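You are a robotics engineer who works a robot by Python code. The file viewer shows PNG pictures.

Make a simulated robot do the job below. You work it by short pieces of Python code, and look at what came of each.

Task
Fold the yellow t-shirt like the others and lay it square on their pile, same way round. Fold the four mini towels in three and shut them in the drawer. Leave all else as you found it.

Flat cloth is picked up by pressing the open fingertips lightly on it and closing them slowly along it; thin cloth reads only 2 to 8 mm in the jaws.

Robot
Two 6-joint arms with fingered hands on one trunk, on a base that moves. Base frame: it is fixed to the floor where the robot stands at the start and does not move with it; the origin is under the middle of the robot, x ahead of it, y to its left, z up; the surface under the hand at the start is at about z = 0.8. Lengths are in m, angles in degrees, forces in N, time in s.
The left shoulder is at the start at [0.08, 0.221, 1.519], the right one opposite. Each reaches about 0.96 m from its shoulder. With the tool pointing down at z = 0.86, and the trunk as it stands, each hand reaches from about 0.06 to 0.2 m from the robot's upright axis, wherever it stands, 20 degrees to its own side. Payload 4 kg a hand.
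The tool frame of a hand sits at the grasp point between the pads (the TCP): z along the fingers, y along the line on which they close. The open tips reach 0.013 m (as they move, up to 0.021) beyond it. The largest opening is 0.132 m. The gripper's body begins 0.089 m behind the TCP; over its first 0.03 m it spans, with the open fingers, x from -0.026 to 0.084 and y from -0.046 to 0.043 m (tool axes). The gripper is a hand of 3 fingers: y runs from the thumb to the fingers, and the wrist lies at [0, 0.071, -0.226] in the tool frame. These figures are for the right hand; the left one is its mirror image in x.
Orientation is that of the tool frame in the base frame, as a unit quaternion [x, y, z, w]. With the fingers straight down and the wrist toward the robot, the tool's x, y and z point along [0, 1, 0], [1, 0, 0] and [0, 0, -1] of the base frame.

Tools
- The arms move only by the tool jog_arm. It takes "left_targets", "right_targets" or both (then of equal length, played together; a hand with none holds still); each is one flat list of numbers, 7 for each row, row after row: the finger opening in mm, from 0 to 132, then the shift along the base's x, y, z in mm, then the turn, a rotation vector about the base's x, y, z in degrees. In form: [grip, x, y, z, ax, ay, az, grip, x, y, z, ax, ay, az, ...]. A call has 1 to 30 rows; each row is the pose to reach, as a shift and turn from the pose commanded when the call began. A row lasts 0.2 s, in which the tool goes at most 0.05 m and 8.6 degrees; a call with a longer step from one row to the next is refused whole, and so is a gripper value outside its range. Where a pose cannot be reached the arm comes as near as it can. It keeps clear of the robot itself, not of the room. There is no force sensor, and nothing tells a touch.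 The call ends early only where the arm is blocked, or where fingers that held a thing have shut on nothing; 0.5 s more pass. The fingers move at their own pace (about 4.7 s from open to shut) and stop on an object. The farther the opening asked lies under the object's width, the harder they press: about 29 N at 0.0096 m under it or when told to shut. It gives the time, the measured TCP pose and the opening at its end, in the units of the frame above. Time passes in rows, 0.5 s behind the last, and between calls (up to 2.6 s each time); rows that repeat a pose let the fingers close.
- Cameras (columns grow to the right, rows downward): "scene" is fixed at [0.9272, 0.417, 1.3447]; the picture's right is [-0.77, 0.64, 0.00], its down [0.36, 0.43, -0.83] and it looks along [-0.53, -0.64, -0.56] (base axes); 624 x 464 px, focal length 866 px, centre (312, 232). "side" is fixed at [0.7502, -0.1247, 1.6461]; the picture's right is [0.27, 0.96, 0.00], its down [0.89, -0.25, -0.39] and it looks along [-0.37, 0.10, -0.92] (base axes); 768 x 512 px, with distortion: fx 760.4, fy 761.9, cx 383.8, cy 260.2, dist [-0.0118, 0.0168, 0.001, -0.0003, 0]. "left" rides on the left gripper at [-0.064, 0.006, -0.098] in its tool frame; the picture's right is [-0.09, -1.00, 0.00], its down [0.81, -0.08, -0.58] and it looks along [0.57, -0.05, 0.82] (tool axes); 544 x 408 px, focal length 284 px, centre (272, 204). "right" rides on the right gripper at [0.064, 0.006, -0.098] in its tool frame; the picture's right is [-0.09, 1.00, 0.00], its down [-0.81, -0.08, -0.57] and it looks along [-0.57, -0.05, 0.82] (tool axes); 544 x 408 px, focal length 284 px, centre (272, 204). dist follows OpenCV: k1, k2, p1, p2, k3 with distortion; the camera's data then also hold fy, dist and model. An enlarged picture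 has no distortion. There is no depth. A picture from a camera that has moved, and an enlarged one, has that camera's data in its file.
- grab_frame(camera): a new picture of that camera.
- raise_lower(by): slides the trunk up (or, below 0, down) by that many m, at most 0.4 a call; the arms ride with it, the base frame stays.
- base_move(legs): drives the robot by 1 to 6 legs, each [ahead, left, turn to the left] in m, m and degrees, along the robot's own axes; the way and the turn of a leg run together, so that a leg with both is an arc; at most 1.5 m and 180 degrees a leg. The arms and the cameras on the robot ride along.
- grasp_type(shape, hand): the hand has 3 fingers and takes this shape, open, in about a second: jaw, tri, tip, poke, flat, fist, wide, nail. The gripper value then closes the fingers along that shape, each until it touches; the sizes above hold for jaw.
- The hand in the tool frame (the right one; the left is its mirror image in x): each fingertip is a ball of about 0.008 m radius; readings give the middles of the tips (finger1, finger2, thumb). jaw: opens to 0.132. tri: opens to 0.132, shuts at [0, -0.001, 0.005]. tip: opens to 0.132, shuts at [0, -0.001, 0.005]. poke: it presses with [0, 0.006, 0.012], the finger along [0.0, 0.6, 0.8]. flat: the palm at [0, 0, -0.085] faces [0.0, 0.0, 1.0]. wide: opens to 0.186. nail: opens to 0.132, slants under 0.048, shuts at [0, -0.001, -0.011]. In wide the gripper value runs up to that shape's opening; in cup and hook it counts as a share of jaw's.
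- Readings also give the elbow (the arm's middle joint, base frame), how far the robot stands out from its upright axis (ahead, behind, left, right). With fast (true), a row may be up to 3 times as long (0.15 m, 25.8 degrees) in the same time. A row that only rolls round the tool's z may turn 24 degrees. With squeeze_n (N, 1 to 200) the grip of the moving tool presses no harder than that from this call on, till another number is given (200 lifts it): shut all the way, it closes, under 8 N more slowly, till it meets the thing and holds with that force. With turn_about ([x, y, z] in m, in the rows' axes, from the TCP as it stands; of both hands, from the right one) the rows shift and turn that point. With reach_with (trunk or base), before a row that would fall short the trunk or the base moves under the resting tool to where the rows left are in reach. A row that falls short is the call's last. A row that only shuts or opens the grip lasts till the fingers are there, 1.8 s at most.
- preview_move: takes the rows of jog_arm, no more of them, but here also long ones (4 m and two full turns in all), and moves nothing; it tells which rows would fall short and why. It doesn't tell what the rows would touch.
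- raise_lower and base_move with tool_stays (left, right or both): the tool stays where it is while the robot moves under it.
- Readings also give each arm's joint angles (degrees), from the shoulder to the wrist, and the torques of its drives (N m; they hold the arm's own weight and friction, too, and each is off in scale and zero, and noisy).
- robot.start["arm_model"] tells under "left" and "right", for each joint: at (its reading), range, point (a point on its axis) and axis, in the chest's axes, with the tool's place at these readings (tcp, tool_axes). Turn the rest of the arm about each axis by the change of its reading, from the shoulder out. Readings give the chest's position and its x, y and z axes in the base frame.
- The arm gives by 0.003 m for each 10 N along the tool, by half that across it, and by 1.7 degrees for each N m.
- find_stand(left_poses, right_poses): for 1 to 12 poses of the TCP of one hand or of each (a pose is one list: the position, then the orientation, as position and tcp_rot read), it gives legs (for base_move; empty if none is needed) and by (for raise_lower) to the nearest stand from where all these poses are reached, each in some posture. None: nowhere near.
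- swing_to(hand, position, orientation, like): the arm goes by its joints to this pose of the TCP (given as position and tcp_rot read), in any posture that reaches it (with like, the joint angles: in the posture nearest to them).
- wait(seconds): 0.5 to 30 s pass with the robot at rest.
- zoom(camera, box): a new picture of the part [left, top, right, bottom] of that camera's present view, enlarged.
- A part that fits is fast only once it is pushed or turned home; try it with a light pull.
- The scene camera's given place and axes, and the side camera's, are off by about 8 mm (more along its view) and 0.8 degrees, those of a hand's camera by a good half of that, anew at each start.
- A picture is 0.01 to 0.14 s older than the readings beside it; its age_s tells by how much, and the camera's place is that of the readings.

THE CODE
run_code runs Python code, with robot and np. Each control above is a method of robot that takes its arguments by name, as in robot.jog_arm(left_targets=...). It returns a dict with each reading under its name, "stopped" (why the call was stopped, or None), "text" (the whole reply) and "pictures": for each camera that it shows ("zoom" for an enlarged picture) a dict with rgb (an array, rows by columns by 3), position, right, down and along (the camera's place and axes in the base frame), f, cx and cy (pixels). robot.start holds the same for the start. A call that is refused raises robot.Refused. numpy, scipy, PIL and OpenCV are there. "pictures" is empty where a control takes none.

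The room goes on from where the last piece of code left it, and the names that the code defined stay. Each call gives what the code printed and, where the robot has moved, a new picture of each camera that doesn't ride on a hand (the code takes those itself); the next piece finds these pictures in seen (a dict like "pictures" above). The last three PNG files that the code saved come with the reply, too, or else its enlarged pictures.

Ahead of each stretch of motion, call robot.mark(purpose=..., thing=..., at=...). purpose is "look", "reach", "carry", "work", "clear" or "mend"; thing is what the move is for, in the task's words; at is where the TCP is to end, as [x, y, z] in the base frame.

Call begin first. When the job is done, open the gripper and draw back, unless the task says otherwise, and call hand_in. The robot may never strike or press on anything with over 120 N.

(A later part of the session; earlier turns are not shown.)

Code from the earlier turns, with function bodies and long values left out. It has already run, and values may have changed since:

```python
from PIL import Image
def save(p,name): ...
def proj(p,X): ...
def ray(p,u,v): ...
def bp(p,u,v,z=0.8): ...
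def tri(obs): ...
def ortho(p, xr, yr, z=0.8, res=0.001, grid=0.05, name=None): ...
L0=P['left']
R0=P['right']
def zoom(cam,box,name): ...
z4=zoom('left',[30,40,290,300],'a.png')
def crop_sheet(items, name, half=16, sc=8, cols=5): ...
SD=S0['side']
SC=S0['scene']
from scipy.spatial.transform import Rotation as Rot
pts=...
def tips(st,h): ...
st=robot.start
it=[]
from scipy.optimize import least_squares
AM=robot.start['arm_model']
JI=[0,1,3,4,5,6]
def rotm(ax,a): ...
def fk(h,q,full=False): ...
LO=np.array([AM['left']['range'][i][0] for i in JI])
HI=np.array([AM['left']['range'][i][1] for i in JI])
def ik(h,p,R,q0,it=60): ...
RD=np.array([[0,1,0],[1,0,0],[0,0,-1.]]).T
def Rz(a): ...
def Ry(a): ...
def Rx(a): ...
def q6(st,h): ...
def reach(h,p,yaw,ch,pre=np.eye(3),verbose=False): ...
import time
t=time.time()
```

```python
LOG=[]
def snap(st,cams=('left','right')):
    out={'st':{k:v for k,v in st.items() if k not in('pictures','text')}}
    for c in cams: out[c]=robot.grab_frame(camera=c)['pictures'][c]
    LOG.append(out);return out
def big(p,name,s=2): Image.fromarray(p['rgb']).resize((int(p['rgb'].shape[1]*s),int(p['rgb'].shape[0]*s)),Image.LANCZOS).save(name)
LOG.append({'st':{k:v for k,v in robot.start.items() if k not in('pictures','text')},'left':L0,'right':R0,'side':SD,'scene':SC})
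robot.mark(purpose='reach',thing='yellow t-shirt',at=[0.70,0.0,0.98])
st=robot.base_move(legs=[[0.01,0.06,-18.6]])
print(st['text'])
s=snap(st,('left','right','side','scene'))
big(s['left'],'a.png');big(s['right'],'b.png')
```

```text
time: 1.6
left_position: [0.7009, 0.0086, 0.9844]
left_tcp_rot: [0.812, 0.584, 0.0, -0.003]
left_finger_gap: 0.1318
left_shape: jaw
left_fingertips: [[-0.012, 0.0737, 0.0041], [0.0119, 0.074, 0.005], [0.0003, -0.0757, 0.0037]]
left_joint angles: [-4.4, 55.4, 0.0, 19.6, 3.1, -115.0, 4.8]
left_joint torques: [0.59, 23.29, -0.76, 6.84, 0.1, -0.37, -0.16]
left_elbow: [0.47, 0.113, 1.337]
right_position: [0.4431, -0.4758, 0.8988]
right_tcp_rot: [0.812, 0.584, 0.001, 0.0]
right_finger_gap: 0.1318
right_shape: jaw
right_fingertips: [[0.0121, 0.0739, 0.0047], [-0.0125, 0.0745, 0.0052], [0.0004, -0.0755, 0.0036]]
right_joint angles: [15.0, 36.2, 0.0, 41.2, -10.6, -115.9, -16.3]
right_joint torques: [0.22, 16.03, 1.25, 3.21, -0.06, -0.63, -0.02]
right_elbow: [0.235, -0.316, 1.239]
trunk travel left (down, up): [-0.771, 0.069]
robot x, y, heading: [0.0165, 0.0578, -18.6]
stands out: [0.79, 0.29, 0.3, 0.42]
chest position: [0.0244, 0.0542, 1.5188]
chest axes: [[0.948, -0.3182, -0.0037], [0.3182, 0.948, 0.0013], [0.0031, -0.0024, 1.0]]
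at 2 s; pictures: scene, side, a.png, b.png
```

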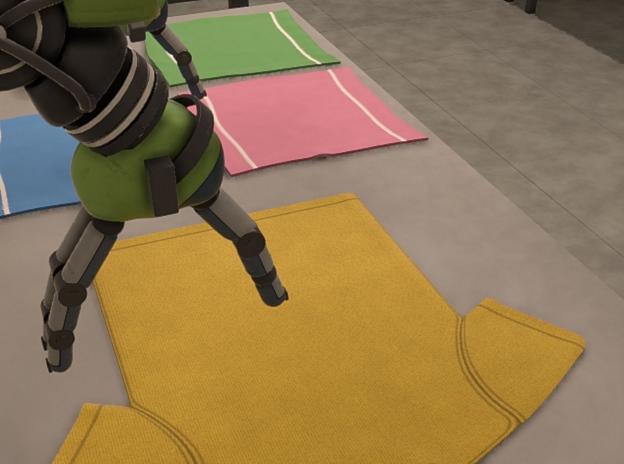

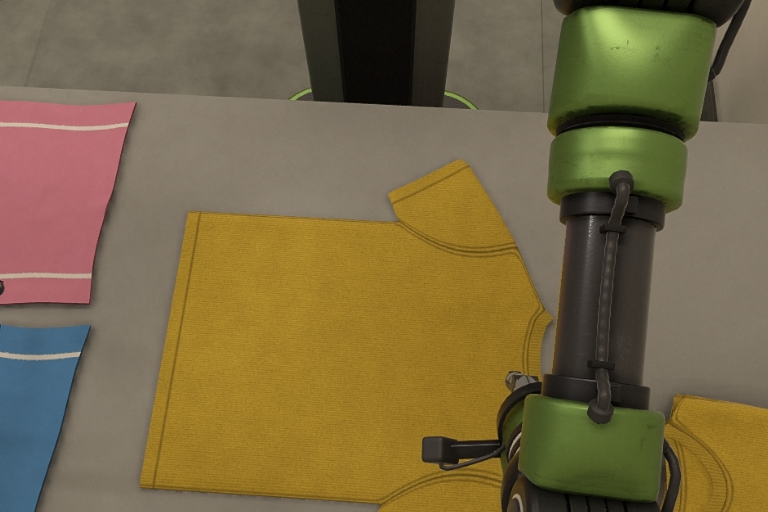

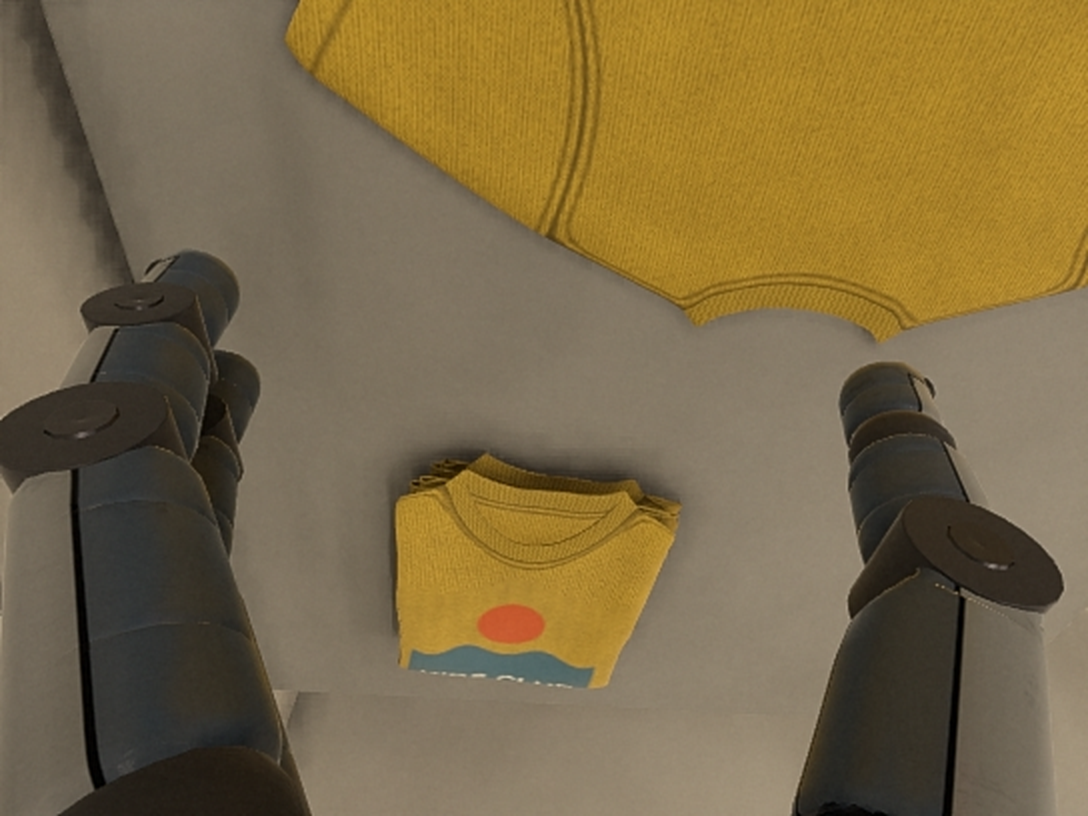

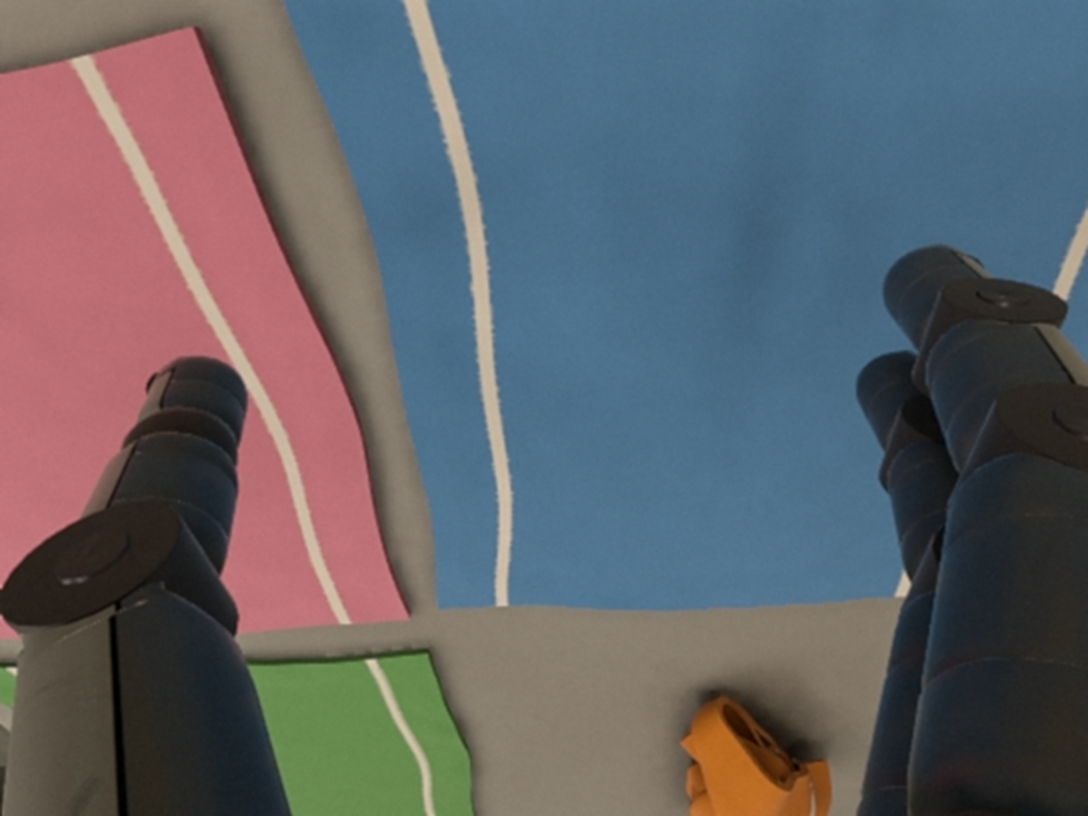

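```python
S1=LOG[1]
zp=robot.zoom(camera='left',box=[180,215,360,350])['pictures']['zoom'];big(zp,'a.png')
zp2=robot.zoom(camera='left',box=[190,220,270,280])['pictures']['zoom'];big(zp2,'b.png')
zp3=robot.zoom(camera='side',box=[640,380,768,512])['pictures']['zoom'];big(zp3,'c.png',1.5)
```

```text
at 2 s; pictures: a.png, b.png, c.png
```

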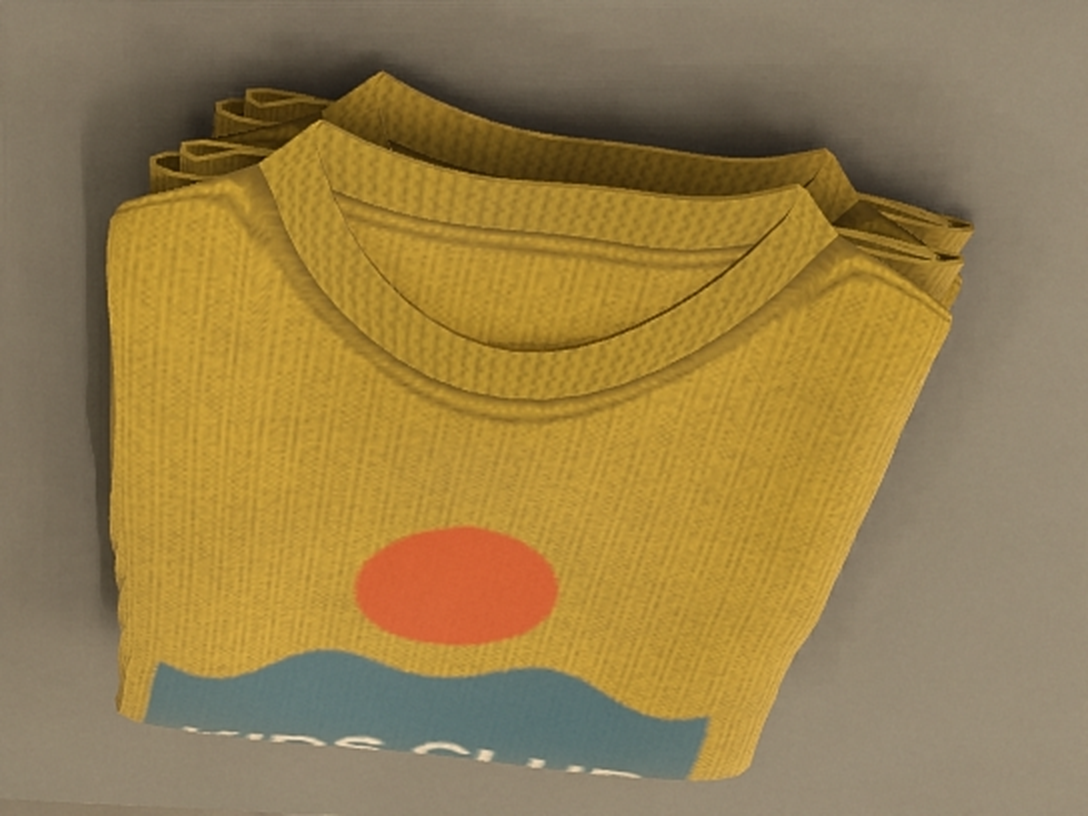

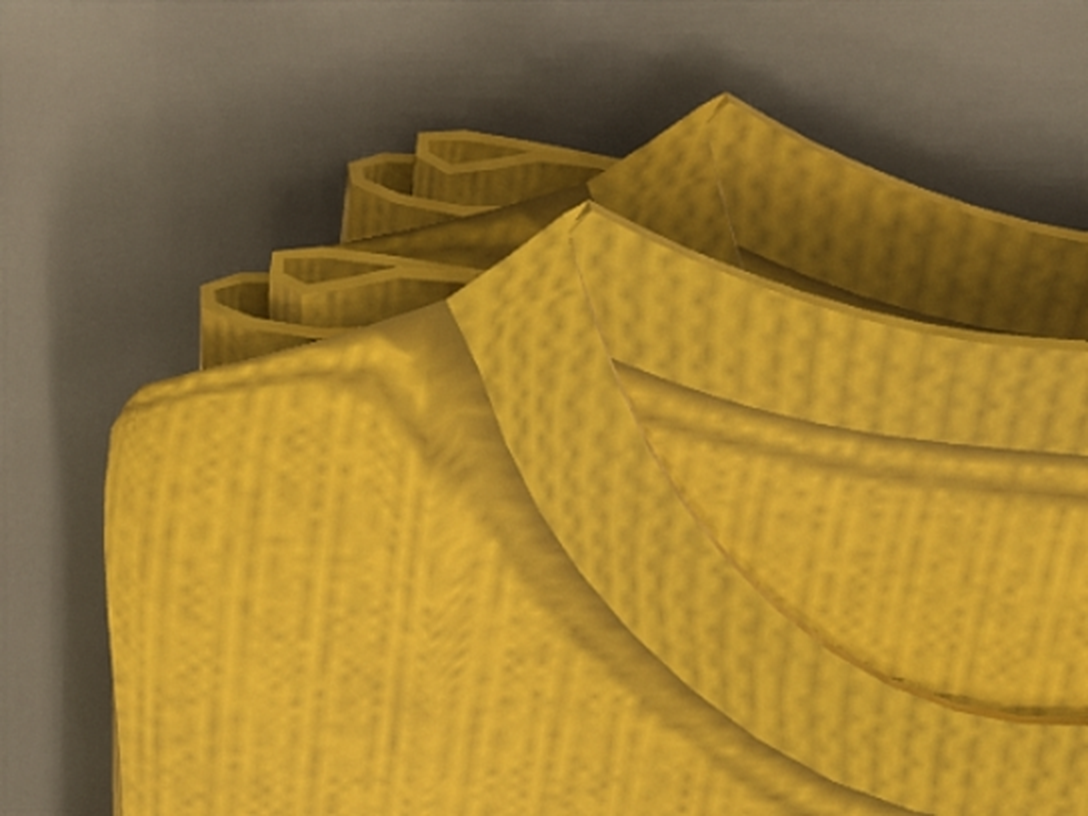

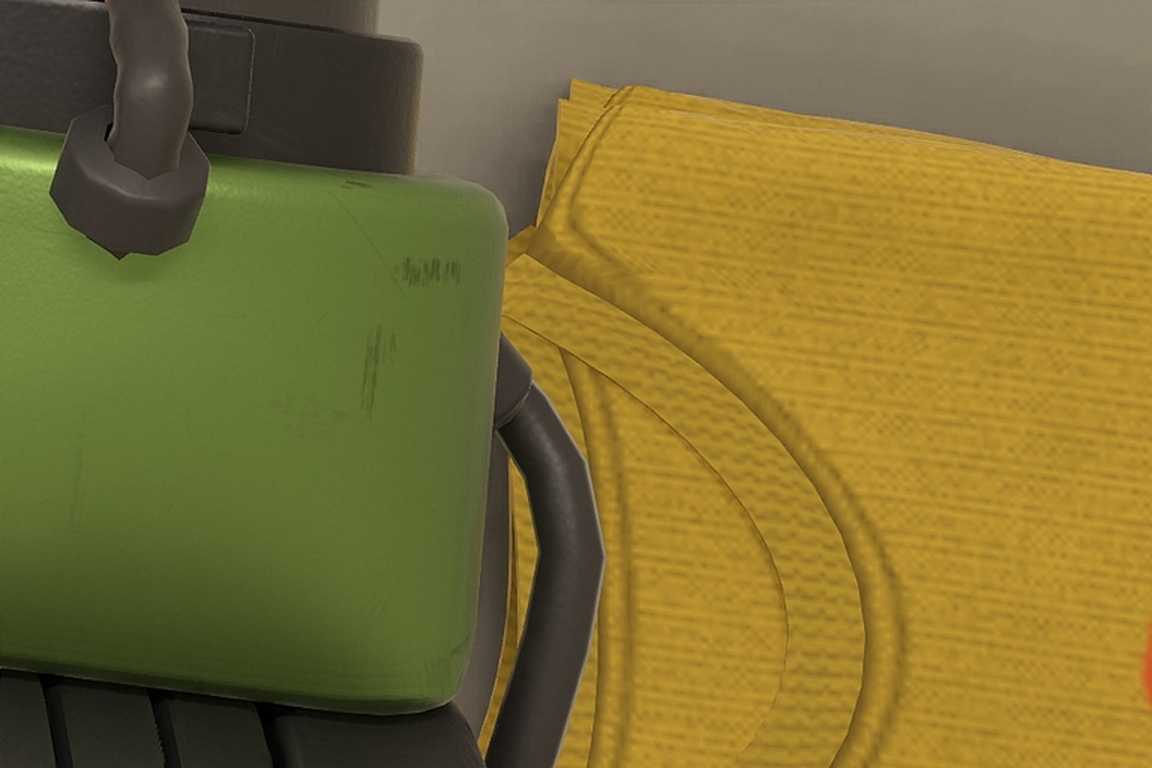

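```python
L1,R1,SD1,SC1=S1['left'],S1['right'],S1['side'],S1['scene']
it=[('hemN SD',SD1,189,211),('hemN SC',SC1,353,193),('colN L1',L1,440,172),('colF L1',L1,348,163),('shF L1',L1,274,118),
('shF SD',SD,519,487),('shN L1',L1,540,145),('shN SD',SD,516,243),('shN SC',SC1,527,419),('shN L0',L0,522,64),
('pink SC1',SC1,231,173),('pink R1',R1,97,14),('pinkS R1',R1,41,29),('pinkS SD',SD1,92,276),('pinkS SC1',SC1,255,166),
('pink3 R1',R1,205,308),('green R1',R1,214,326),('blue3 R1',R1,219,304),('blueS3 R1',R1,251,303),('blue4 R0',R0,296,375),
('blueS4 R0',R0,272,373),('blueS4 R1',R1,450,298),('blueS2 R0',R0,353,233),('blueS2 SC',SC1,6,213),('greenF SC1',SC1,145,25)]
crop_sheet(it,'a.png')
it=[]
for k in (0,1):
  for h in ['left','right']:
    T=tips(LOG[k]['st'],h)
    for nm in ('side','scene'):
        p=LOG[k][nm]
        for i in range(3):
            u,v=proj(p,T[i])+(np.array([-11,17]) if nm=='scene' else np.array([0,-2]))
            if 0<u<p['rgb'].shape[1] and 0<v<p['rgb'].shape[0]: it.append((f'{k}{h}{i} {nm}',p,u,v))
crop_sheet(it,'b.png',half=25,sc=5)
```

```text
at 2 s; pictures: a.png, b.png
```

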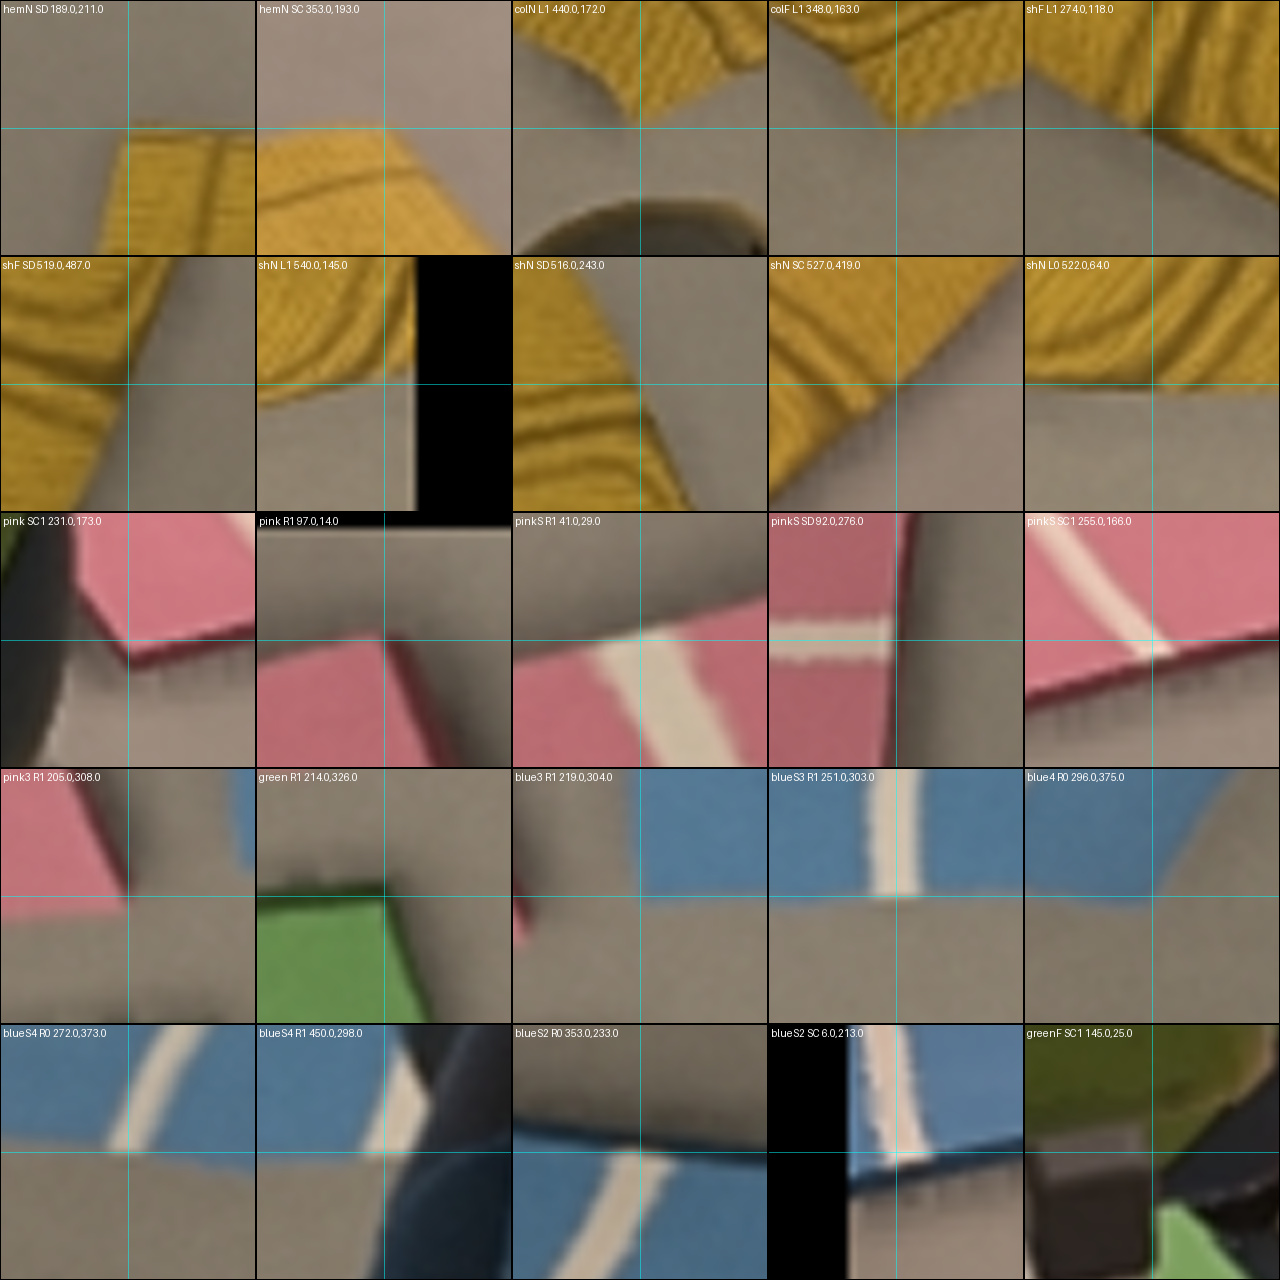

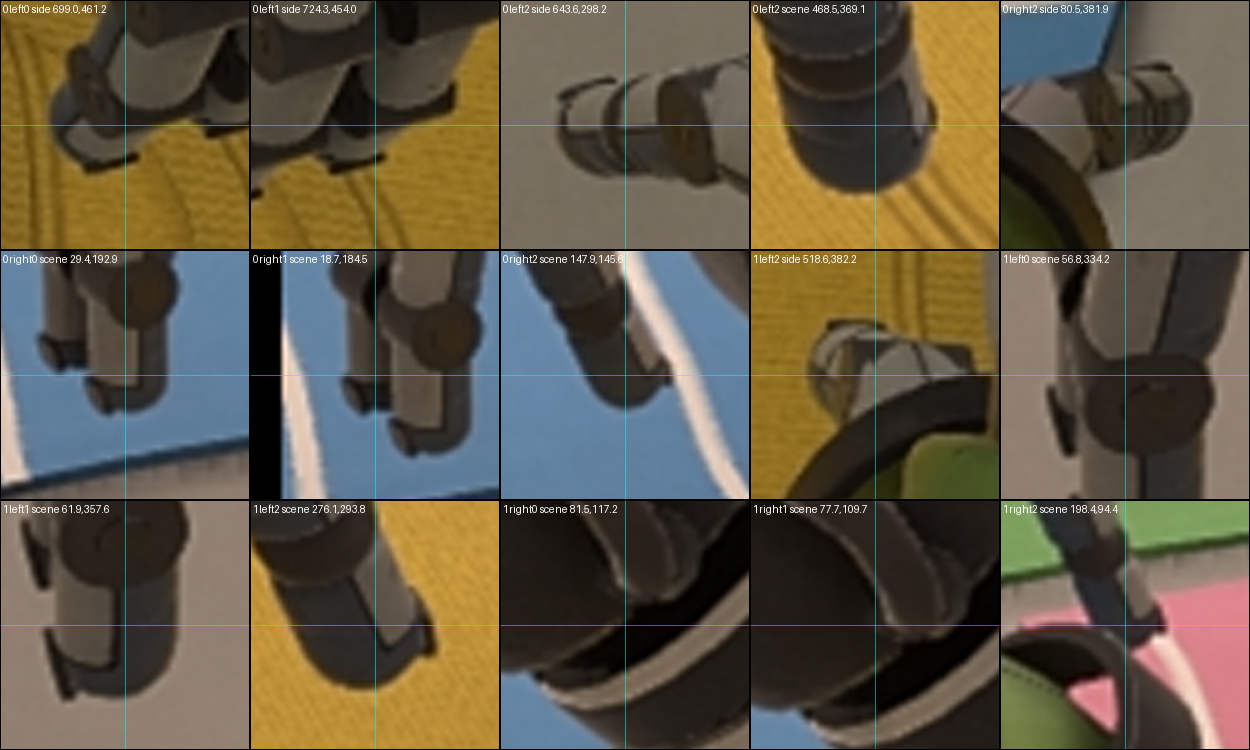

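```python
CAMS=['side','scene','left','right']
CORR={c:np.zeros(6) for c in CAMS}
def cor(p,c,x=None):
    x=CORR[c] if x is None else x
    B=np.array([p['right'],p['down'],p['along']],float).T
    return B
def fix(p,c,x=None,ref=None):
    # ref: the unzoomed picture of the same view (axes are the same for zooms)
    x=CORR[c] if x is None else x
    B=np.array([p['right'],p['down'],p['along']],float).T
    Br=B if ref is None else np.array([ref['right'],ref['down'],ref['along']],float).T
    Rw=Rot.from_rotvec(Br@x[3:]).as_matrix();B2=Rw@B
    q=dict(p);q['position']=np.asarray(p['position'])+Br@x[:3];q['right'],q['down'],q['along']=B2.T
    return q
OBS={'hemF':[('side',SD,139.7,487.5),('scene',SC,83.2,249.8),('right',R0,316.5,89.5)],
'hemN':[('side',SD,188.5,211),('scene',SC,353,192.7)],
'colN':[('side',SD,553.5,319.3),('left',L0,413.3,66.5),('left',L1,439.6,171.7)],
'colF':[('side',SD,555,409.7),('left',L0,310,8.3),('left',L1,348,163.2)],
'shF':[('side',SD,519,485.5),('left',L1,273.5,118)],
'shN':[('side',SD,518,247),('scene',SC,521,424),('left',L0,522,64.3)],
'slvN1':[('side',SD,462.5,159),('scene',SC,585.5,344)],'slvN2':[('side',SD,388,193.3),('scene',SC,488,297.7)],
'blue':[('side',SD,90.3,325),('scene',SC,212,180.7),('right',R0,44.5,157.3)],
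'pink':[('side',SD,89.5,303),('right',R0,6.8,157.7),('scene',SC,231.3,174.5),('right',R1,96.5,13.3)],
'pinkS':[('side',SD,91.4,276),('scene',SC,255.5,168),('right',R1,40.7,28.5)],
'pinkN':[('side',SD,135.3,102),('scene',SC,428,138)],
'blueS4':[('right',R0,271.6,373),('right',R1,450.3,298.4)],
'blueS2':[('right',R0,353.5,233.5),('scene',SC,7.6,214)]}
FLAT=set(OBS)
TIPO=[('side',0,'left',0,693,461.2),('side',0,'left',2,639,299.6),('side',0,'right',2,86.3,378.5),('side',1,'left',2,514.6,382),
('scene',0,'left',2,464.9,369.5),('scene',0,'right',0,30.4,192.9),('scene',0,'right',2,148.3,145.2),('scene',1,'left',1,60.5,360.2),('scene',1,'left',2,273.1,295.2)]
def BA(verbose=True,zprior=None):
    names=list(OBS)
    X0=[]
    for n in names:
        o=[(fix(p,c),u,v) for c,p,u,v in OBS[n]]
        X0.append(tri(o)[0] if len(o)>1 else bp(*o[0]))
    x0=np.r_[np.concatenate([CORR[c] for c in CAMS]),0.8,np.ravel(X0)]
    def res(x,show=False):
        C={c:x[6*i:6*i+6] for i,c in enumerate(CAMS)};zt=x[24];X=x[25:].reshape(-1,3);r=[]
        for c in CAMS:
            k=1 if c in('side','scene') else 0.6
            r+=list(C[c]/(k*np.array([.005,.005,.009,.009,.009,.009])))
        if zprior: r.append((zt-zprior[0])/zprior[1])
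        for n,Xn in zip(names,X):
            es=[]
            for c,p,u,v in OBS[n]:
                e=proj(fix(p,c,C[c]),Xn)-[u,v];r+=list(e/0.6);es.append(e.round(1).tolist())
            if n in FLAT:r.append((Xn[2]-zt)/0.001)
            if show:print(n,Xn.round(4),es)
        for c,k,h,i,u,v in TIPO:
            e=proj(fix(LOG[k][c],c,C[c]),tips(LOG[k]['st'],h)[i])-[u,v];r+=list(e/1.5)
            if show:print(c,k,h,i,e.round(1))
        return np.array(r)
    s=least_squares(res,x0,loss='soft_l1',x_scale=0.01)
    for i,c in enumerate(CAMS):CORR[c]=s.x[6*i:6*i+6].copy()
    cov=np.linalg.inv(s.jac.T@s.jac)
    if verbose:res(s.x,True)
    for c in CAMS:print(c,(CORR[c][:3]*1000).round(1),np.degrees(CORR[c][3:]).round(2))
    print('z top of cloth',s.x[24].round(4),'+-',np.sqrt(cov[24,24]).round(4))
    return dict(zip(names,s.x[25:].reshape(-1,3)))
LM=BA()
```

```text
hemF [ 0.6002 -0.3577  0.8018] [[-0.1, -0.1], [-0.4, -0.4], [-0.1, -0.2]]
hemN [ 0.2852 -0.2512  0.8026] [[-0.1, 0.2], [0.2, -0.0]]
colN [0.537  0.1414 0.8026] [[0.0, -0.5], [-0.5, -0.3], [0.2, 0.1]]
colF [0.6377 0.1072 0.802 ] [[0.4, -0.7], [-0.2, -0.5], [-0.0, 0.1]]
shF [0.7066 0.0393 0.8025] [[-0.7, 1.2], [0.8, 0.6]]
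shN [0.439  0.1304 0.8027] [[-0.3, 0.3], [0.1, -0.0], [-0.0, 0.1]]
slvN1 [0.3037 0.1024 0.8011] [[0.3, 0.8], [0.2, -1.3]]
slvN2 [ 0.3244 -0.0033  0.8032] [[-0.1, -1.4], [-0.4, 0.7]]
blue [ 0.4025 -0.3873  0.8033] [[-0.1, 0.1], [0.4, 0.3], [0.1, 0.1]]
pink [ 0.3747 -0.3851  0.803 ] [[-0.1, 0.2], [0.0, -0.1], [-0.1, 0.3], [-0.1, 0.1]]
pinkS [ 0.3409 -0.3782  0.8034] [[0.3, -0.1], [0.0, 0.2], [0.1, 0.1]]
pinkN [ 0.1063 -0.2929  0.8025] [[0.0, -0.1], [-0.1, 0.0]]
blueS4 [ 0.5379 -0.7326  0.8024] [[-0.3, -0.2], [0.2, 0.1]]
blueS2 [ 0.6332 -0.4825  0.8024] [[0.1, -0.0], [0.1, -0.1]]
side 0 left 0 [-0.3 -0.9]
side 0 left 2 [0.9 0.3]
side 0 right 2 [-0.4  0.1]
side 1 left 2 [ 1.6 -0.4]
scene 0 left 2 [-0.8  0.5]
scene 0 right 0 [-0.4 -1. ]
scene 0 right 2 [-0.  -1.7]
scene 1 left 1 [0.2 0.5]
scene 1 left 2 [ 0.8 -0.2]
side [  1.   -2.4 -12.1] [-0.28 -0.14 -0.34]
scene [ 5.1 -8.7 -5.1] [0.4  0.42 0.27]
left [-1.   1.4 -3.7] [-0.18  0.03 -0.2 ]
right [-2.1  1.8  6.3] [-0.01  0.39 -0.17]
z top of cloth 0.8026 +- 0.0017
at 2 s; pictures: none, as the robot has not moved
```

```python
ZT=0.80
e1=bp(fix(SD1,'side'),2,87.3,ZT);e2=bp(fix(SD1,'side'),760,123.3,ZT)
TH=-np.degrees(np.arctan2(e2[0]-e1[0],e2[1]-e1[1]));print('edge',TH)
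TH=-18.8
RT=Rz(TH)
def B(w,u,z=ZT): return RT@np.array([w,u,z])
def T(p): return RT.T@np.asarray(p)
def tab(p):
    q=dict(p)
    for k in('position','right','down','along'):q[k]=RT.T@np.asarray(p[k])
    return q
def cam(p,c,ref=None): return tab(fix(p,c,ref=ref))
print(T(e1),T(e2))
for k,v in LM.items():print(k,T(v).round(4))
cL0,cL1,cSD=cam(L0,'left'),cam(L1,'left'),cam(SD,'side')
czp=cam(zp,'left',L1);cz4=cam(z4,'left',L0);czs=cam(zp3,'side',SD)
for n,o in {'colNear':[(czp,799/2,185/2),(cz4,371,123)],'colFar':[(czp,322/2,121/2),(cz4,196,33)],'sun':[(czp,457/2,585/2),(cz4,222,267)],
 'printNear':[(czp,709/2,717/2),(cz4,298,340)],'cornerNear':[(czp,950/2,319/2),(cz4,417,193),(czs,632/1.5,86/1.5)],'foldNear':[(czp,745/2,775/2),(cz4,306,369)],
 'neck':[(czp,535/2,399/2),(cz4,272,190),(czs,866/1.5,630/1.5)],'botcolFar':[(czp,383/2,71/2),(cz4,231,42)]}.items():
    X,e=tri(o);print(n,X.round(4),e)
print('slvF1',bp(cL1,142.5,20.5,0.802),'slvF2',bp(cam(SC,'scene'),84,403,0.802),'pitF',bp(cam(SC,'scene'),131,403,0.802),'pitN',bp(cSD,399,221,0.802))
print('wall',bp(cL1,150,345.5),bp(cL1,400,356),bp(cL0,120,281),bp(cL0,370,343))
print('back',bp(cL1,22,0),bp(cL1,68,138),bp(cam(R0,'right'),447,277),bp(cam(R0,'right'),332,406))
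ortho(czp,(0.48,0.78),(0.36,0.68),z=0.826,res=0.0004,grid=0.02,name='a.png')
ortho(cSD,(0.12,0.85),(-0.45,0.6),z=0.802,res=0.001,grid=0.05,name='b.png')
```

```text
edge -18.302039633488103
[ 0.18164463 -0.42827678  0.8       ] [0.17282965 0.5859569  0.8       ]
hemF [ 0.6834 -0.1452  0.8018]
hemN [ 0.3509 -0.1459  0.8026]
colN [0.4628 0.3069 0.8026]
colF [0.5691 0.307  0.802 ]
shF [0.6563 0.265  0.8025]
shN [0.3736 0.2649 0.8027]
slvN1 [0.2545 0.1948 0.8011]
slvN2 [0.3082 0.1014 0.8032]
blue [ 0.5058 -0.2369  0.8033]
pink [ 0.4789 -0.2438  0.803 ]
pinkS [ 0.4445 -0.2481  0.8034]
pinkN [ 0.195  -0.243   0.8025]
blueS4 [ 0.7453 -0.5202  0.8024]
blueS2 [ 0.7549 -0.2527  0.8024]
colNear [0.5936 0.4083 0.8304] [array([ 1.4, -0.5]), array([-1.1,  0.1])]
colFar [0.6917 0.401  0.8302] [array([-0.5,  0.2]), array([0.4, 0. ])]
sun [0.654  0.547  0.8339] [array([ 1.3, -1. ]), array([-1.2,  0.3])]
printNear [0.5862 0.5861 0.8426] [array([ 0.1, -0.1]), array([-0.1,  0. ])]
cornerNear [0.5521 0.442  0.8317] [array([ 6.4, -2.2]), array([-4.3,  4.7]), array([-8.8,  4.6])]
foldNear [0.571  0.6206 0.8388] [array([-0.3,  0.2]), array([ 0.2, -0.1])]
neck [0.6414 0.481  0.8254] [array([ 0.3, -7.9]), array([-9.3,  1.5]), array([ -0.9, -19.2])]
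botcolFar [0.6809 0.4048 0.809 ] [array([ 0.1, -0.1]), array([-0.1,  0. ])]
slvF1 [0.77494845 0.1933276  0.802     ] slvF2 [0.72145239 0.09935609 0.802     ] pitF [0.6824831  0.11475602 0.802     ] pitN [0.34720124 0.11767802 0.802     ]
wall [0.84683279 0.72752371 0.8       ] [0.35335822 0.72123879 0.8       ] [0.66755833 0.72890948 0.8       ] [0.21204848 0.72026653 0.8       ]
back [0.87092025 0.18903899 0.8       ] [0.87099589 0.30815386 0.8       ] [ 0.87198736 -0.28639146  0.8       ] [ 0.87169889 -0.61397243  0.8       ]
at 2 s; pictures: a.png, b.png
```

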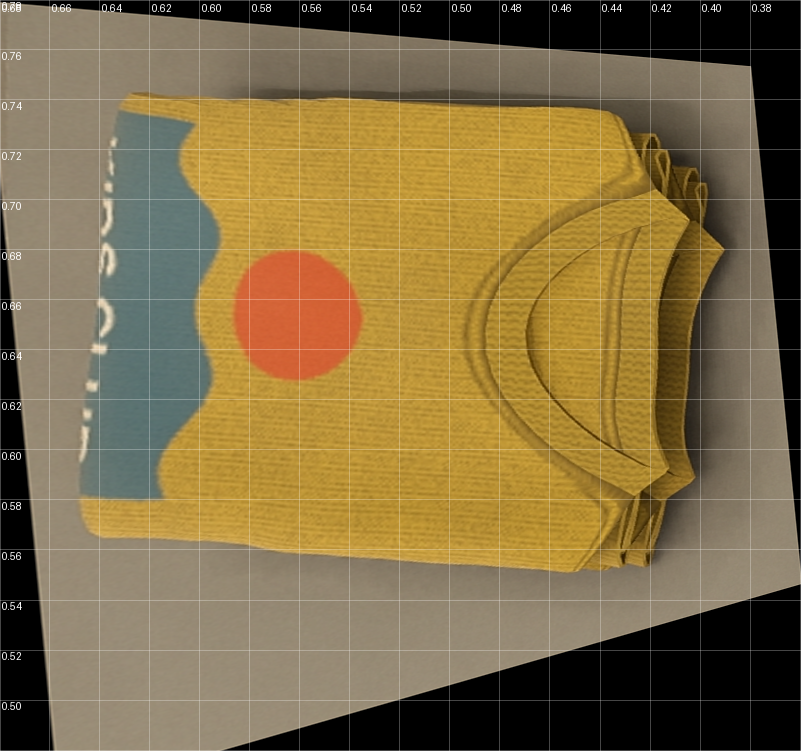

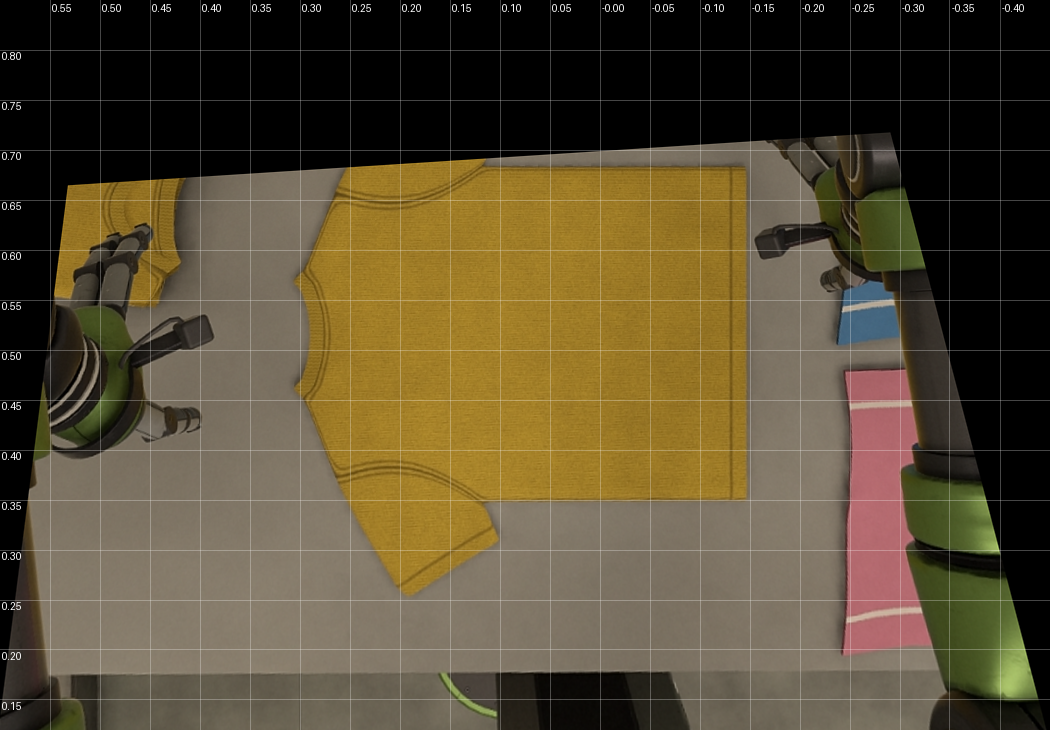

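```python
from scipy.interpolate import PchipInterpolator, CubicSpline
from scipy.spatial.transform import RotationSpline, Slerp
H=('left','right')
def ORI(yaw,tw=0,tu=0):
    # table frame; tw: top of the hand leans toward +w; tu: leans toward +u
    v=np.array([-tu,tw,0.]);return Rot.from_rotvec(np.radians(v)).as_matrix()@Rz(yaw)@RD
CMD={}
def meas(st,h): return T(st[h+'_position']),RT.T@Rot.from_quat(st[h+'_tcp_rot']).as_matrix()
def sync(st,hs=H):
    for h in hs:
        p,R=meas(st,h);CMD[h]=[p,R,CMD[h][2] if h in CMD else 132.]
def chest(st): return T(st['chest position']),RT.T@np.array(st['chest axes']).T
print(np.array(st['chest axes']))
# check model
for h in H:
    p,R=fk(h,q6(st,h));c=np.array(st['chest position']);A=np.array(st['chest axes'])
    print(h,st[h+'_position'],(c+A@p).round(4),(c+A.T@p).round(4))
    p,R=fk(h,q6(robot.start,h));c=np.array(robot.start['chest position']);A=np.array(robot.start['chest axes'])
    print(h,robot.start[h+'_position'],(c+A@p).round(4),(c+A.T@p).round(4))
```

```text
[[ 0.948  -0.3182 -0.0037]
 [ 0.3182  0.948   0.0013]
 [ 0.0031 -0.0024  1.    ]]
left [0.7009, 0.0086, 0.9844] [0.5917 0.4245 0.9906] [0.6974 0.0102 0.9867]
left [0.6613, 0.1712, 0.9843] [0.6613 0.1717 0.991 ] [0.6574 0.1724 0.9864]
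right [0.4431, -0.4758, 0.8988] [ 0.6795 -0.1175  0.9063] [ 0.44   -0.4745  0.9011]
right [0.5716, -0.3704, 0.8989] [ 0.5725 -0.3711  0.906 ] [ 0.5679 -0.3704  0.9014]
at 2 s; pictures: none, as the robot has not moved
```

```python
def path(start,wps,step=0.035,ang=8.0,ease=True):
    """start=(p,R,g); wps=[(p,R,g,nrows or None)] -> rows, smooth through the waypoints"""
    K=[tuple(start)]+[w[:3] for w in wps];ts=[0]
    for a,b,w in zip(K[:-1],K[1:],wps):
        n=w[3] if len(w)>3 and w[3] else max(1,int(np.ceil(max(np.linalg.norm(np.array(b[0])-a[0])/step,np.degrees(Rot.from_matrix(b[1]@a[1].T).magnitude())/ang))))
        ts.append(ts[-1]+n)
    t=np.arange(1,ts[-1]+1)
    Pp=PchipInterpolator(ts,np.array([k[0] for k in K],float))(t)
    Rr=Slerp(ts,Rot.from_matrix([k[1] for k in K]))(t).as_matrix()
    G=np.interp(t,ts,[k[2] for k in K])
    return [(Pp[i],Rr[i],G[i]) for i in range(len(t))]
def segd(a,b,c,d,n=12):
    s=np.linspace(0,1,n)[:,None];A=a+(b-a)*s;Bq=c+(d-c)*s
    return np.linalg.norm(A[:,None]-Bq[None],axis=-1).min()
def caps(h,p,R,pts):
    m=1 if h=='right' else -1
    f=lambda v:p+R@np.array([m*v[0],v[1],v[2]])
    return {'upper':(pts[1],pts[2],0.06),'fore':(pts[2],pts[4],0.055),'wrist':(pts[4],f([0,0.03,-0.175]),0.062),'palm':(f([0,0,-0.125]),f([0,0,-0.12]),0.047),
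            'cam':(f([0.064,0.006,-0.1]),f([0.07,0.006,-0.11]),0.02),'fing':(f([0,0,-0.08]),f([0,0,-0.01]),0.03)}
def sim(rows,q0,ch,verbose=1):
    c,A=ch;q={h:np.array(q0[h],float) for h in rows};n=max(len(r) for r in rows.values());out=[]
    for i in range(n):
        C={};line=f'{i:2d} '
        for h in rows:
            p,R,g=rows[h][min(i,len(rows[h])-1)]
            qn,e,pts=ik(h,A.T@(p-c),A.T@R,q[h]);dq=np.abs(qn-q[h]).max();q[h]=qn;pts=c+pts@A.T
            C[h]=caps(h,p,R,pts)
            line+=f"{h[0]} {qn.round().astype(int).tolist()} e{e*1000:.0f} dq{dq:.0f} elb{pts[2].round(2).tolist()} wr{pts[4].round(2).tolist()} | "
        if len(C)==2:
            d=min((segd(a[0],a[1],b[0],b[1])-a[2]-b[2],ka,kb) for ka,a in C['left'].items() for kb,b in C['right'].items())
            line+=f'gap {d[0]:.3f} {d[1]}/{d[2]}'
        if verbose and (i%verbose==0 or i==n-1):print(line)
    return q
def flat(h,rows):
    p0,R0_,_=CMD[h];o=[]
    for p,R,g in rows:
        o+=[float(np.clip(g,0,186))]+list(1000*(RT@(p-p0)))+list(np.degrees(RT@Rot.from_matrix(R@R0_.T).as_rotvec()))
    return [round(float(x),3) for x in o]
def preview(rows):
    r=robot.preview_move(**{h+'_targets':flat(h,rows[h][:30]) for h in rows});print(r['text'][:900]);return r
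def show(r,hs=H):
    print('t',r['time'],'stopped',r['stopped'])
    for h in hs:
        p,R=meas(r,h)
        print(h,p.round(4),'d',((p-CMD[h][0])*1000).round(1),'dR',np.degrees(Rot.from_matrix(R@CMD[h][1].T).as_rotvec()).round(1),'gap',r[h+'_finger_gap'],'q',q6(r,h).round().astype(int).tolist(),'tq',np.array(r[h+'_joint torques'])[JI].tolist())
        print('   tips',r[h+'_fingertips'],'z',tips(r,h)[:,2].round(4))
def go(rows,**kw):
    global st
    n=max(len(r) for r in rows.values())
    rows={h:list(r)+[r[-1]]*(n-len(r)) for h,r in rows.items()}
    k=int(np.ceil(n/30));cuts=[round(i*n/k) for i in range(k+1)]
    for a,b in zip(cuts[:-1],cuts[1:]):
        st=robot.jog_arm(**{h+'_targets':flat(h,rows[h][a:b]) for h in rows},**kw)
        for h in rows:CMD[h]=list(rows[h][b-1])
        if st['stopped'] or 'short' in st['text']:
            print('!!',st['text']);break
    show(st,list(rows));return st
def mark(purpose,thing,p): robot.mark(purpose=purpose,thing=thing,at=[round(float(x),3) for x in RT@np.asarray(p)])
sync(st);print(CMD)
A3=lambda *a:np.array(a,float)
DZ=0.13
gl=A3(0.288,0.186,0.835);gr=A3(0.369,-0.122,0.835)
rows={'left':path(CMD['left'],[(A3(0.46,0.23,1.0),ORI(83),86,11),(gl+[0,0,DZ],ORI(165),30,11)]),
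      'right':path(CMD['right'],[(A3(0.47,-0.24,0.98),ORI(-83),86,11),(gr+[0,0,DZ],ORI(-165),30,11)])}
q=sim(rows,{h:q6(st,h) for h in H},chest(st),2)
c,A=chest(st);ch2=(c-[0,0,DZ],A)
print('near fold')
r2={'left':path((gl,ORI(165),0),[(A3(.30,.186,.812),ORI(165),0,1),(A3(.425,.186,.92),ORI(165,15),0,2),(A3(.56,.186,.82),ORI(165,35),0,2),(A3(.745,.186,.86),ORI(165),0,2),(A3(.745,.186,.812),ORI(165),0,1),(A3(.608,.186,.92),ORI(165,-15),0,2),(A3(.47,.186,.825),ORI(165,-35),0,2)]),
    'right':path((gr,ORI(-165),0),[(A3(.378,-.122,.812),ORI(-165),0,1),(A3(.425,-.122,.85),ORI(-165,15),0,2),(A3(.47,-.122,.82),ORI(-165,35),0,2),(A3(.66,-.122,.86),ORI(-165),0,2),(A3(.66,-.122,.812),ORI(-165),0,1),(A3(.608,-.122,.85),ORI(-165,-15),0,2),(A3(.565,-.122,.82),ORI(-165,-35),0,2)])}
q=sim(r2,q,ch2,1)
```

```text
{'left': [array([0.66073498, 0.23401721, 0.9844    ]), array([[-0.00432455,  0.99997872, -0.00488514],
       [ 0.99998452,  0.00434159,  0.00348143],
       [ 0.00350257, -0.00487001, -0.99998201]]), 132.0], 'right': [array([ 0.5727943 , -0.30761979,  0.8988    ]), array([[-0.00433405,  0.99998993,  0.00116049],
       [ 0.99998929,  0.00433216,  0.00162839],
       [ 0.00162335,  0.00116753, -0.999998  ]]), 132.0]}
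 0 l [-4, 47, 37, 9, -115, 13] e45 dq17 elb[0.38, 0.26, 1.29] wr[0.71, 0.24, 1.22] | r [16, 34, 47, -6, -115, -9] e28 dq7 elb[0.31, -0.22, 1.23] wr[0.63, -0.31, 1.14] | gap 0.321 upper/upper
 2 l [-2, 35, 60, 21, -115, 33] e84 dq10 elb[0.33, 0.27, 1.23] wr[0.67, 0.26, 1.23] | r [17, 28, 61, 5, -115, 7] e76 dq9 elb[0.28, -0.22, 1.21] wr[0.61, -0.32, 1.16] | gap 0.322 upper/upper
 4 l [0, 27, 75, 31, -115, 52] e80 dq9 elb[0.28, 0.28, 1.2] wr[0.62, 0.28, 1.23] | r [19, 23, 73, 17, -115, 26] e98 dq10 elb[0.26, -0.22, 1.19] wr[0.58, -0.33, 1.19] | gap 0.322 upper/upper
 6 l [1, 18, 87, 39, -115, 69] e56 dq8 elb[0.23, 0.28, 1.18] wr[0.57, 0.29, 1.23] | r [20, 18, 82, 28, -115, 46] e91 dq10 elb[0.23, -0.21, 1.18] wr[0.55, -0.33, 1.2] | gap 0.322 upper/upper
 8 l [2, 10, 97, 42, -115, 83] e21 dq7 elb[0.18, 0.29, 1.16] wr[0.52, 0.3, 1.23] | r [21, 13, 91, 36, -115, 64] e64 dq9 elb[0.2, -0.2, 1.16] wr[0.51, -0.32, 1.21] | gap 0.322 upper/upper
10 l [3, 3, 107, 43, -111, 96] e0 dq6 elb[0.13, 0.28, 1.15] wr[0.47, 0.3, 1.23] | r [21, 7, 98, 41, -115, 79] e23 dq7 elb[0.16, -0.19, 1.15] wr[0.48, -0.31, 1.21] | gap 0.322 upper/upper
12 l [2, -5, 115, 41, -102, 107] e0 dq6 elb[0.08, 0.28, 1.14] wr[0.42, 0.3, 1.22] | r [20, 1, 105, 42, -110, 92] e0 dq6 elb[0.12, -0.18, 1.14] wr[0.44, -0.29, 1.21] | gap 0.322 upper/upper
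14 l [1, -13, 122, 37, -91, 119] e0 dq6 elb[0.03, 0.28, 1.15] wr[0.37, 0.29, 1.22] | r [19, -5, 112, 41, -100, 104] e0 dq6 elb[0.08, -0.16, 1.14] wr[0.41, -0.27, 1.2] | gap 0.322 upper/upper
16 l [-3, -21, 127, 30, -79, 132] e0 dq7 elb[-0.02, 0.29, 1.16] wr[0.32, 0.27, 1.21] | r [15, -12, 118, 36, -89, 118] e0 dq7 elb[0.04, -0.15, 1.14] wr[0.37, -0.24, 1.2] | gap 0.305 palm/palm
18 l [-10, -28, 130, 19, -67, 151] e0 dq10 elb[-0.06, 0.31, 1.17] wr[0.28, 0.25, 1.21] | r [9, -18, 122, 29, -76, 134] e0 dq9 elb[0.0, -0.15, 1.15] wr[0.34, -0.2, 1.2] | gap 0.274 palm/palm
20 l [-22, -33, 131, 1, -58, 172] e27 dq10 elb[-0.08, 0.35, 1.18] wr[0.24, 0.22, 1.2] | r [1, -23, 125, 16, -65, 155] e0 dq12 elb[-0.03, -0.16, 1.16] wr[0.31, -0.16, 1.19] | gap 0.234 wrist/wrist
21 l [-29, -34, 132, -10, -59, 172] e91 dq11 elb[-0.08, 0.37, 1.19] wr[0.23, 0.2, 1.2] | r [-5, -25, 126, 7, -62, 169] e0 dq14 elb[-0.04, -0.17, 1.16] wr[0.3, -0.14, 1.19] | gap 0.210 wrist/wrist
near fold
 0 l [-27, -32, 127, -9, -56, 172] e85 dq5 elb[-0.07, 0.36, 1.05] wr[0.24, 0.2, 1.04] | r [-5, -23, 121, 7, -58, 168] e0 dq5 elb[-0.03, -0.17, 1.03] wr[0.31, -0.14, 1.04] | gap 0.209 wrist/wrist
 1 l [-18, -19, 129, 0, -76, 172] e46 dq21 elb[-0.0, 0.31, 1.02] wr[0.31, 0.2, 1.1] | r [-4, -15, 119, 8, -72, 170] e0 dq14 elb[0.02, -0.16, 1.02] wr[0.36, -0.14, 1.06] | gap 0.205 wrist/wrist
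 2 l [-13, 0, 121, 4, -95, 172] e33 dq19 elb[0.11, 0.27, 1.01] wr[0.42, 0.2, 1.16] | r [-3, -6, 114, 8, -84, 171] e0 dq12 elb[0.08, -0.16, 1.01] wr[0.42, -0.14, 1.09] | gap 0.207 wrist/wrist
 3 l [-10, 12, 97, 7, -93, 172] e25 dq25 elb[0.19, 0.26, 1.03] wr[0.52, 0.2, 1.1] | r [-3, 3, 102, 9, -91, 171] e0 dq12 elb[0.14, -0.16, 1.02] wr[0.48, -0.14, 1.07] | gap 0.205 wrist/wrist
 4 l [-8, 30, 60, 9, -85, 172] e14 dq36 elb[0.29, 0.25, 1.08] wr[0.63, 0.2, 1.04] | r [-2, 13, 86, 9, -94, 172] e0 dq16 elb[0.2, -0.16, 1.03] wr[0.54, -0.14, 1.04] | gap 0.212 wrist/wrist
 5 l [-8, 38, 52, 7, -67, 172] e2 dq17 elb[0.34, 0.25, 1.12] wr[0.67, 0.2, 1.08] | r [-2, 18, 83, 9, -80, 169] e0 dq14 elb[0.23, -0.15, 1.04] wr[0.58, -0.14, 1.08] | gap 0.214 wrist/wrist
 6 l [-8, 38, 53, 6, -52, 170] e0 dq16 elb[0.34, 0.25, 1.12] wr[0.68, 0.2, 1.09] | r [-2, 21, 81, 9, -63, 166] e0 dq17 elb[0.25, -0.15, 1.05] wr[0.59, -0.14, 1.09] | gap 0.211 wrist/wrist
 7 l [-8, 40, 41, 7, -42, 169] e0 dq12 elb[0.35, 0.25, 1.13] wr[0.68, 0.2, 1.04] | r [-2, 21, 74, 10, -55, 164] e0 dq8 elb[0.25, -0.15, 1.05] wr[0.59, -0.14, 1.04] | gap 0.211 wrist/wrist
 8 l [-9, 23, 77, 4, -53, 172] e0 dq36 elb[0.26, 0.25, 1.06] wr[0.6, 0.2, 1.08] | r [-2, 13, 86, 10, -52, 164] e0 dq13 elb[0.2, -0.16, 1.03] wr[0.54, -0.14, 1.05] | gap 0.206 wrist/wrist
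 9 l [-11, 7, 106, 1, -58, 172] e9 dq29 elb[0.16, 0.27, 1.02] wr[0.48, 0.2, 1.12] | r [-3, 3, 98, 10, -48, 163] e0 dq12 elb[0.14, -0.16, 1.02] wr[0.48, -0.14, 1.05] | gap 0.207 wrist/wrist
10 l [-15, -10, 116, -5, -42, 172] e24 dq17 elb[0.05, 0.29, 1.01] wr[0.38, 0.2, 1.07] | r [-3, -5, 103, 12, -34, 160] e0 dq14 elb[0.08, -0.16, 1.01] wr[0.43, -0.14, 1.02] | gap 0.207 wrist/wrist
11 l [-23, -24, 113, -38, -19, 172] e149 dq33 elb[-0.03, 0.33, 1.03] wr[0.29, 0.19, 0.99] | r [-4, -12, 100, 23, -15, 147] e0 dq19 elb[0.04, -0.16, 1.01] wr[0.38, -0.14, 0.97] | gap 0.210 palm/wrist
at 2 s; pictures: none, as the robot has not moved
```

```python
def jpath(h,p,R,g,n,seed=None,lift=0.0,st_=None):
    s_=st_ or st;c,A=chest(s_);q0=np.clip(q6(s_,h),LO+0.0,HI)
    q1,e,_=ik(h,A.T@(p-c),A.T@R,q0 if seed is None else seed,200);assert e<1e-3,(q1,e)
    p0,R0_,g0=CMD[h];pf,Rf=fk(h,q0);dp=p0-(c+A@pf);dR=Rot.from_matrix(R0_@(A@Rf).T).as_rotvec()
    rows=[]
    for i in range(1,n+1):
        t=i/n;s=0.5*t+0.5*t*t*(3-2*t)
        pf,Rf=fk(h,q0+(q1-q0)*s)
        rows.append((c+A@pf+dp*(1-s)+[0,0,lift*np.sin(np.pi*s)],Rot.from_rotvec(dR*(1-s)).as_matrix()@A@Rf,g0+(g-g0)*min(1,t*1.15)))
    return rows
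def steps(h,rows):
    K=[CMD[h]]+list(rows)
    return round(max(np.linalg.norm(a[0]-b[0]) for a,b in zip(K[:-1],K[1:])),3),round(max(np.degrees(Rot.from_matrix(a[1]@b[1].T).magnitude()) for a,b in zip(K[:-1],K[1:])),1)
YL,YR=150,-160
gl=A3(0.281,0.183,0.84);gr=A3(0.369,-0.120,0.84)
rows={'left':jpath('left',gl+[0,0,DZ],ORI(YL),26,25,[-15,-32,130,12,-60,160]),'right':jpath('right',gr+[0,0,DZ],ORI(YR),26,25,[-5,-25,126,10,-62,160])}
for h in H:print(steps(h,rows[h]),np.array([r[0] for r in rows[h]])[::3].round(3).tolist())
q=sim(rows,{h:q6(st,h) for h in H},chest(st),4)
r=preview(rows)
r2={'left':path((gl,ORI(YL),0),[(A3(.30,.186,.812),ORI(YL),0,1),(A3(.425,.186,.92),ORI(YL,15),0,2),(A3(.56,.186,.82),ORI(YL,35),0,2),(A3(.745,.186,.86),ORI(165),0,2),(A3(.745,.186,.812),ORI(165),0,1),(A3(.608,.186,.92),ORI(155,-15),0,2),(A3(.47,.186,.825),ORI(150,-35),0,2)]),
    'right':path((gr,ORI(YR),0),[(A3(.378,-.122,.812),ORI(YR),0,1),(A3(.425,-.122,.85),ORI(YR,15),0,2),(A3(.47,-.122,.82),ORI(YR,35),0,2),(A3(.66,-.122,.86),ORI(YR),0,2),(A3(.66,-.122,.812),ORI(YR),0,1),(A3(.608,-.122,.85),ORI(YR,-15),0,2),(A3(.565,-.122,.82),ORI(YR,-35),0,2)])}
q=sim(r2,q,ch2,1)
```

```text
Traceback (most recent call last):
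  File "code16", line 17, in <module>
    rows={'left':jpath('left',gl+[0,0,DZ],ORI(YL),26,25,[-15,-32,130,12,-60,160]),'right':jpath('right',gr+[0,0,DZ],ORI(YR),26,25,[-5,-25,126,10,-62,160])}
                 ~~~~~^^^^^^^^^^^^^^^^^^^^^^^^^^^^^^^^^^^^^^^^^^^^^^^^^^^^^^^^^^^
  File "code16", line 4, in jpath
    q1,e,_=ik(h,A.T@(p-c),A.T@R,q0 if seed is None else seed,200);assert e<1e-3,(q1,e)
                                                                         ^^^^^^
AssertionError: (array([-24.35401301, -36.01352105, 132.70895035,   4.55696771,
       -56.91893307, 172.        ]), np.float64(0.003877555530349545))
at 2 s; pictures: none, as the robot has not moved
```

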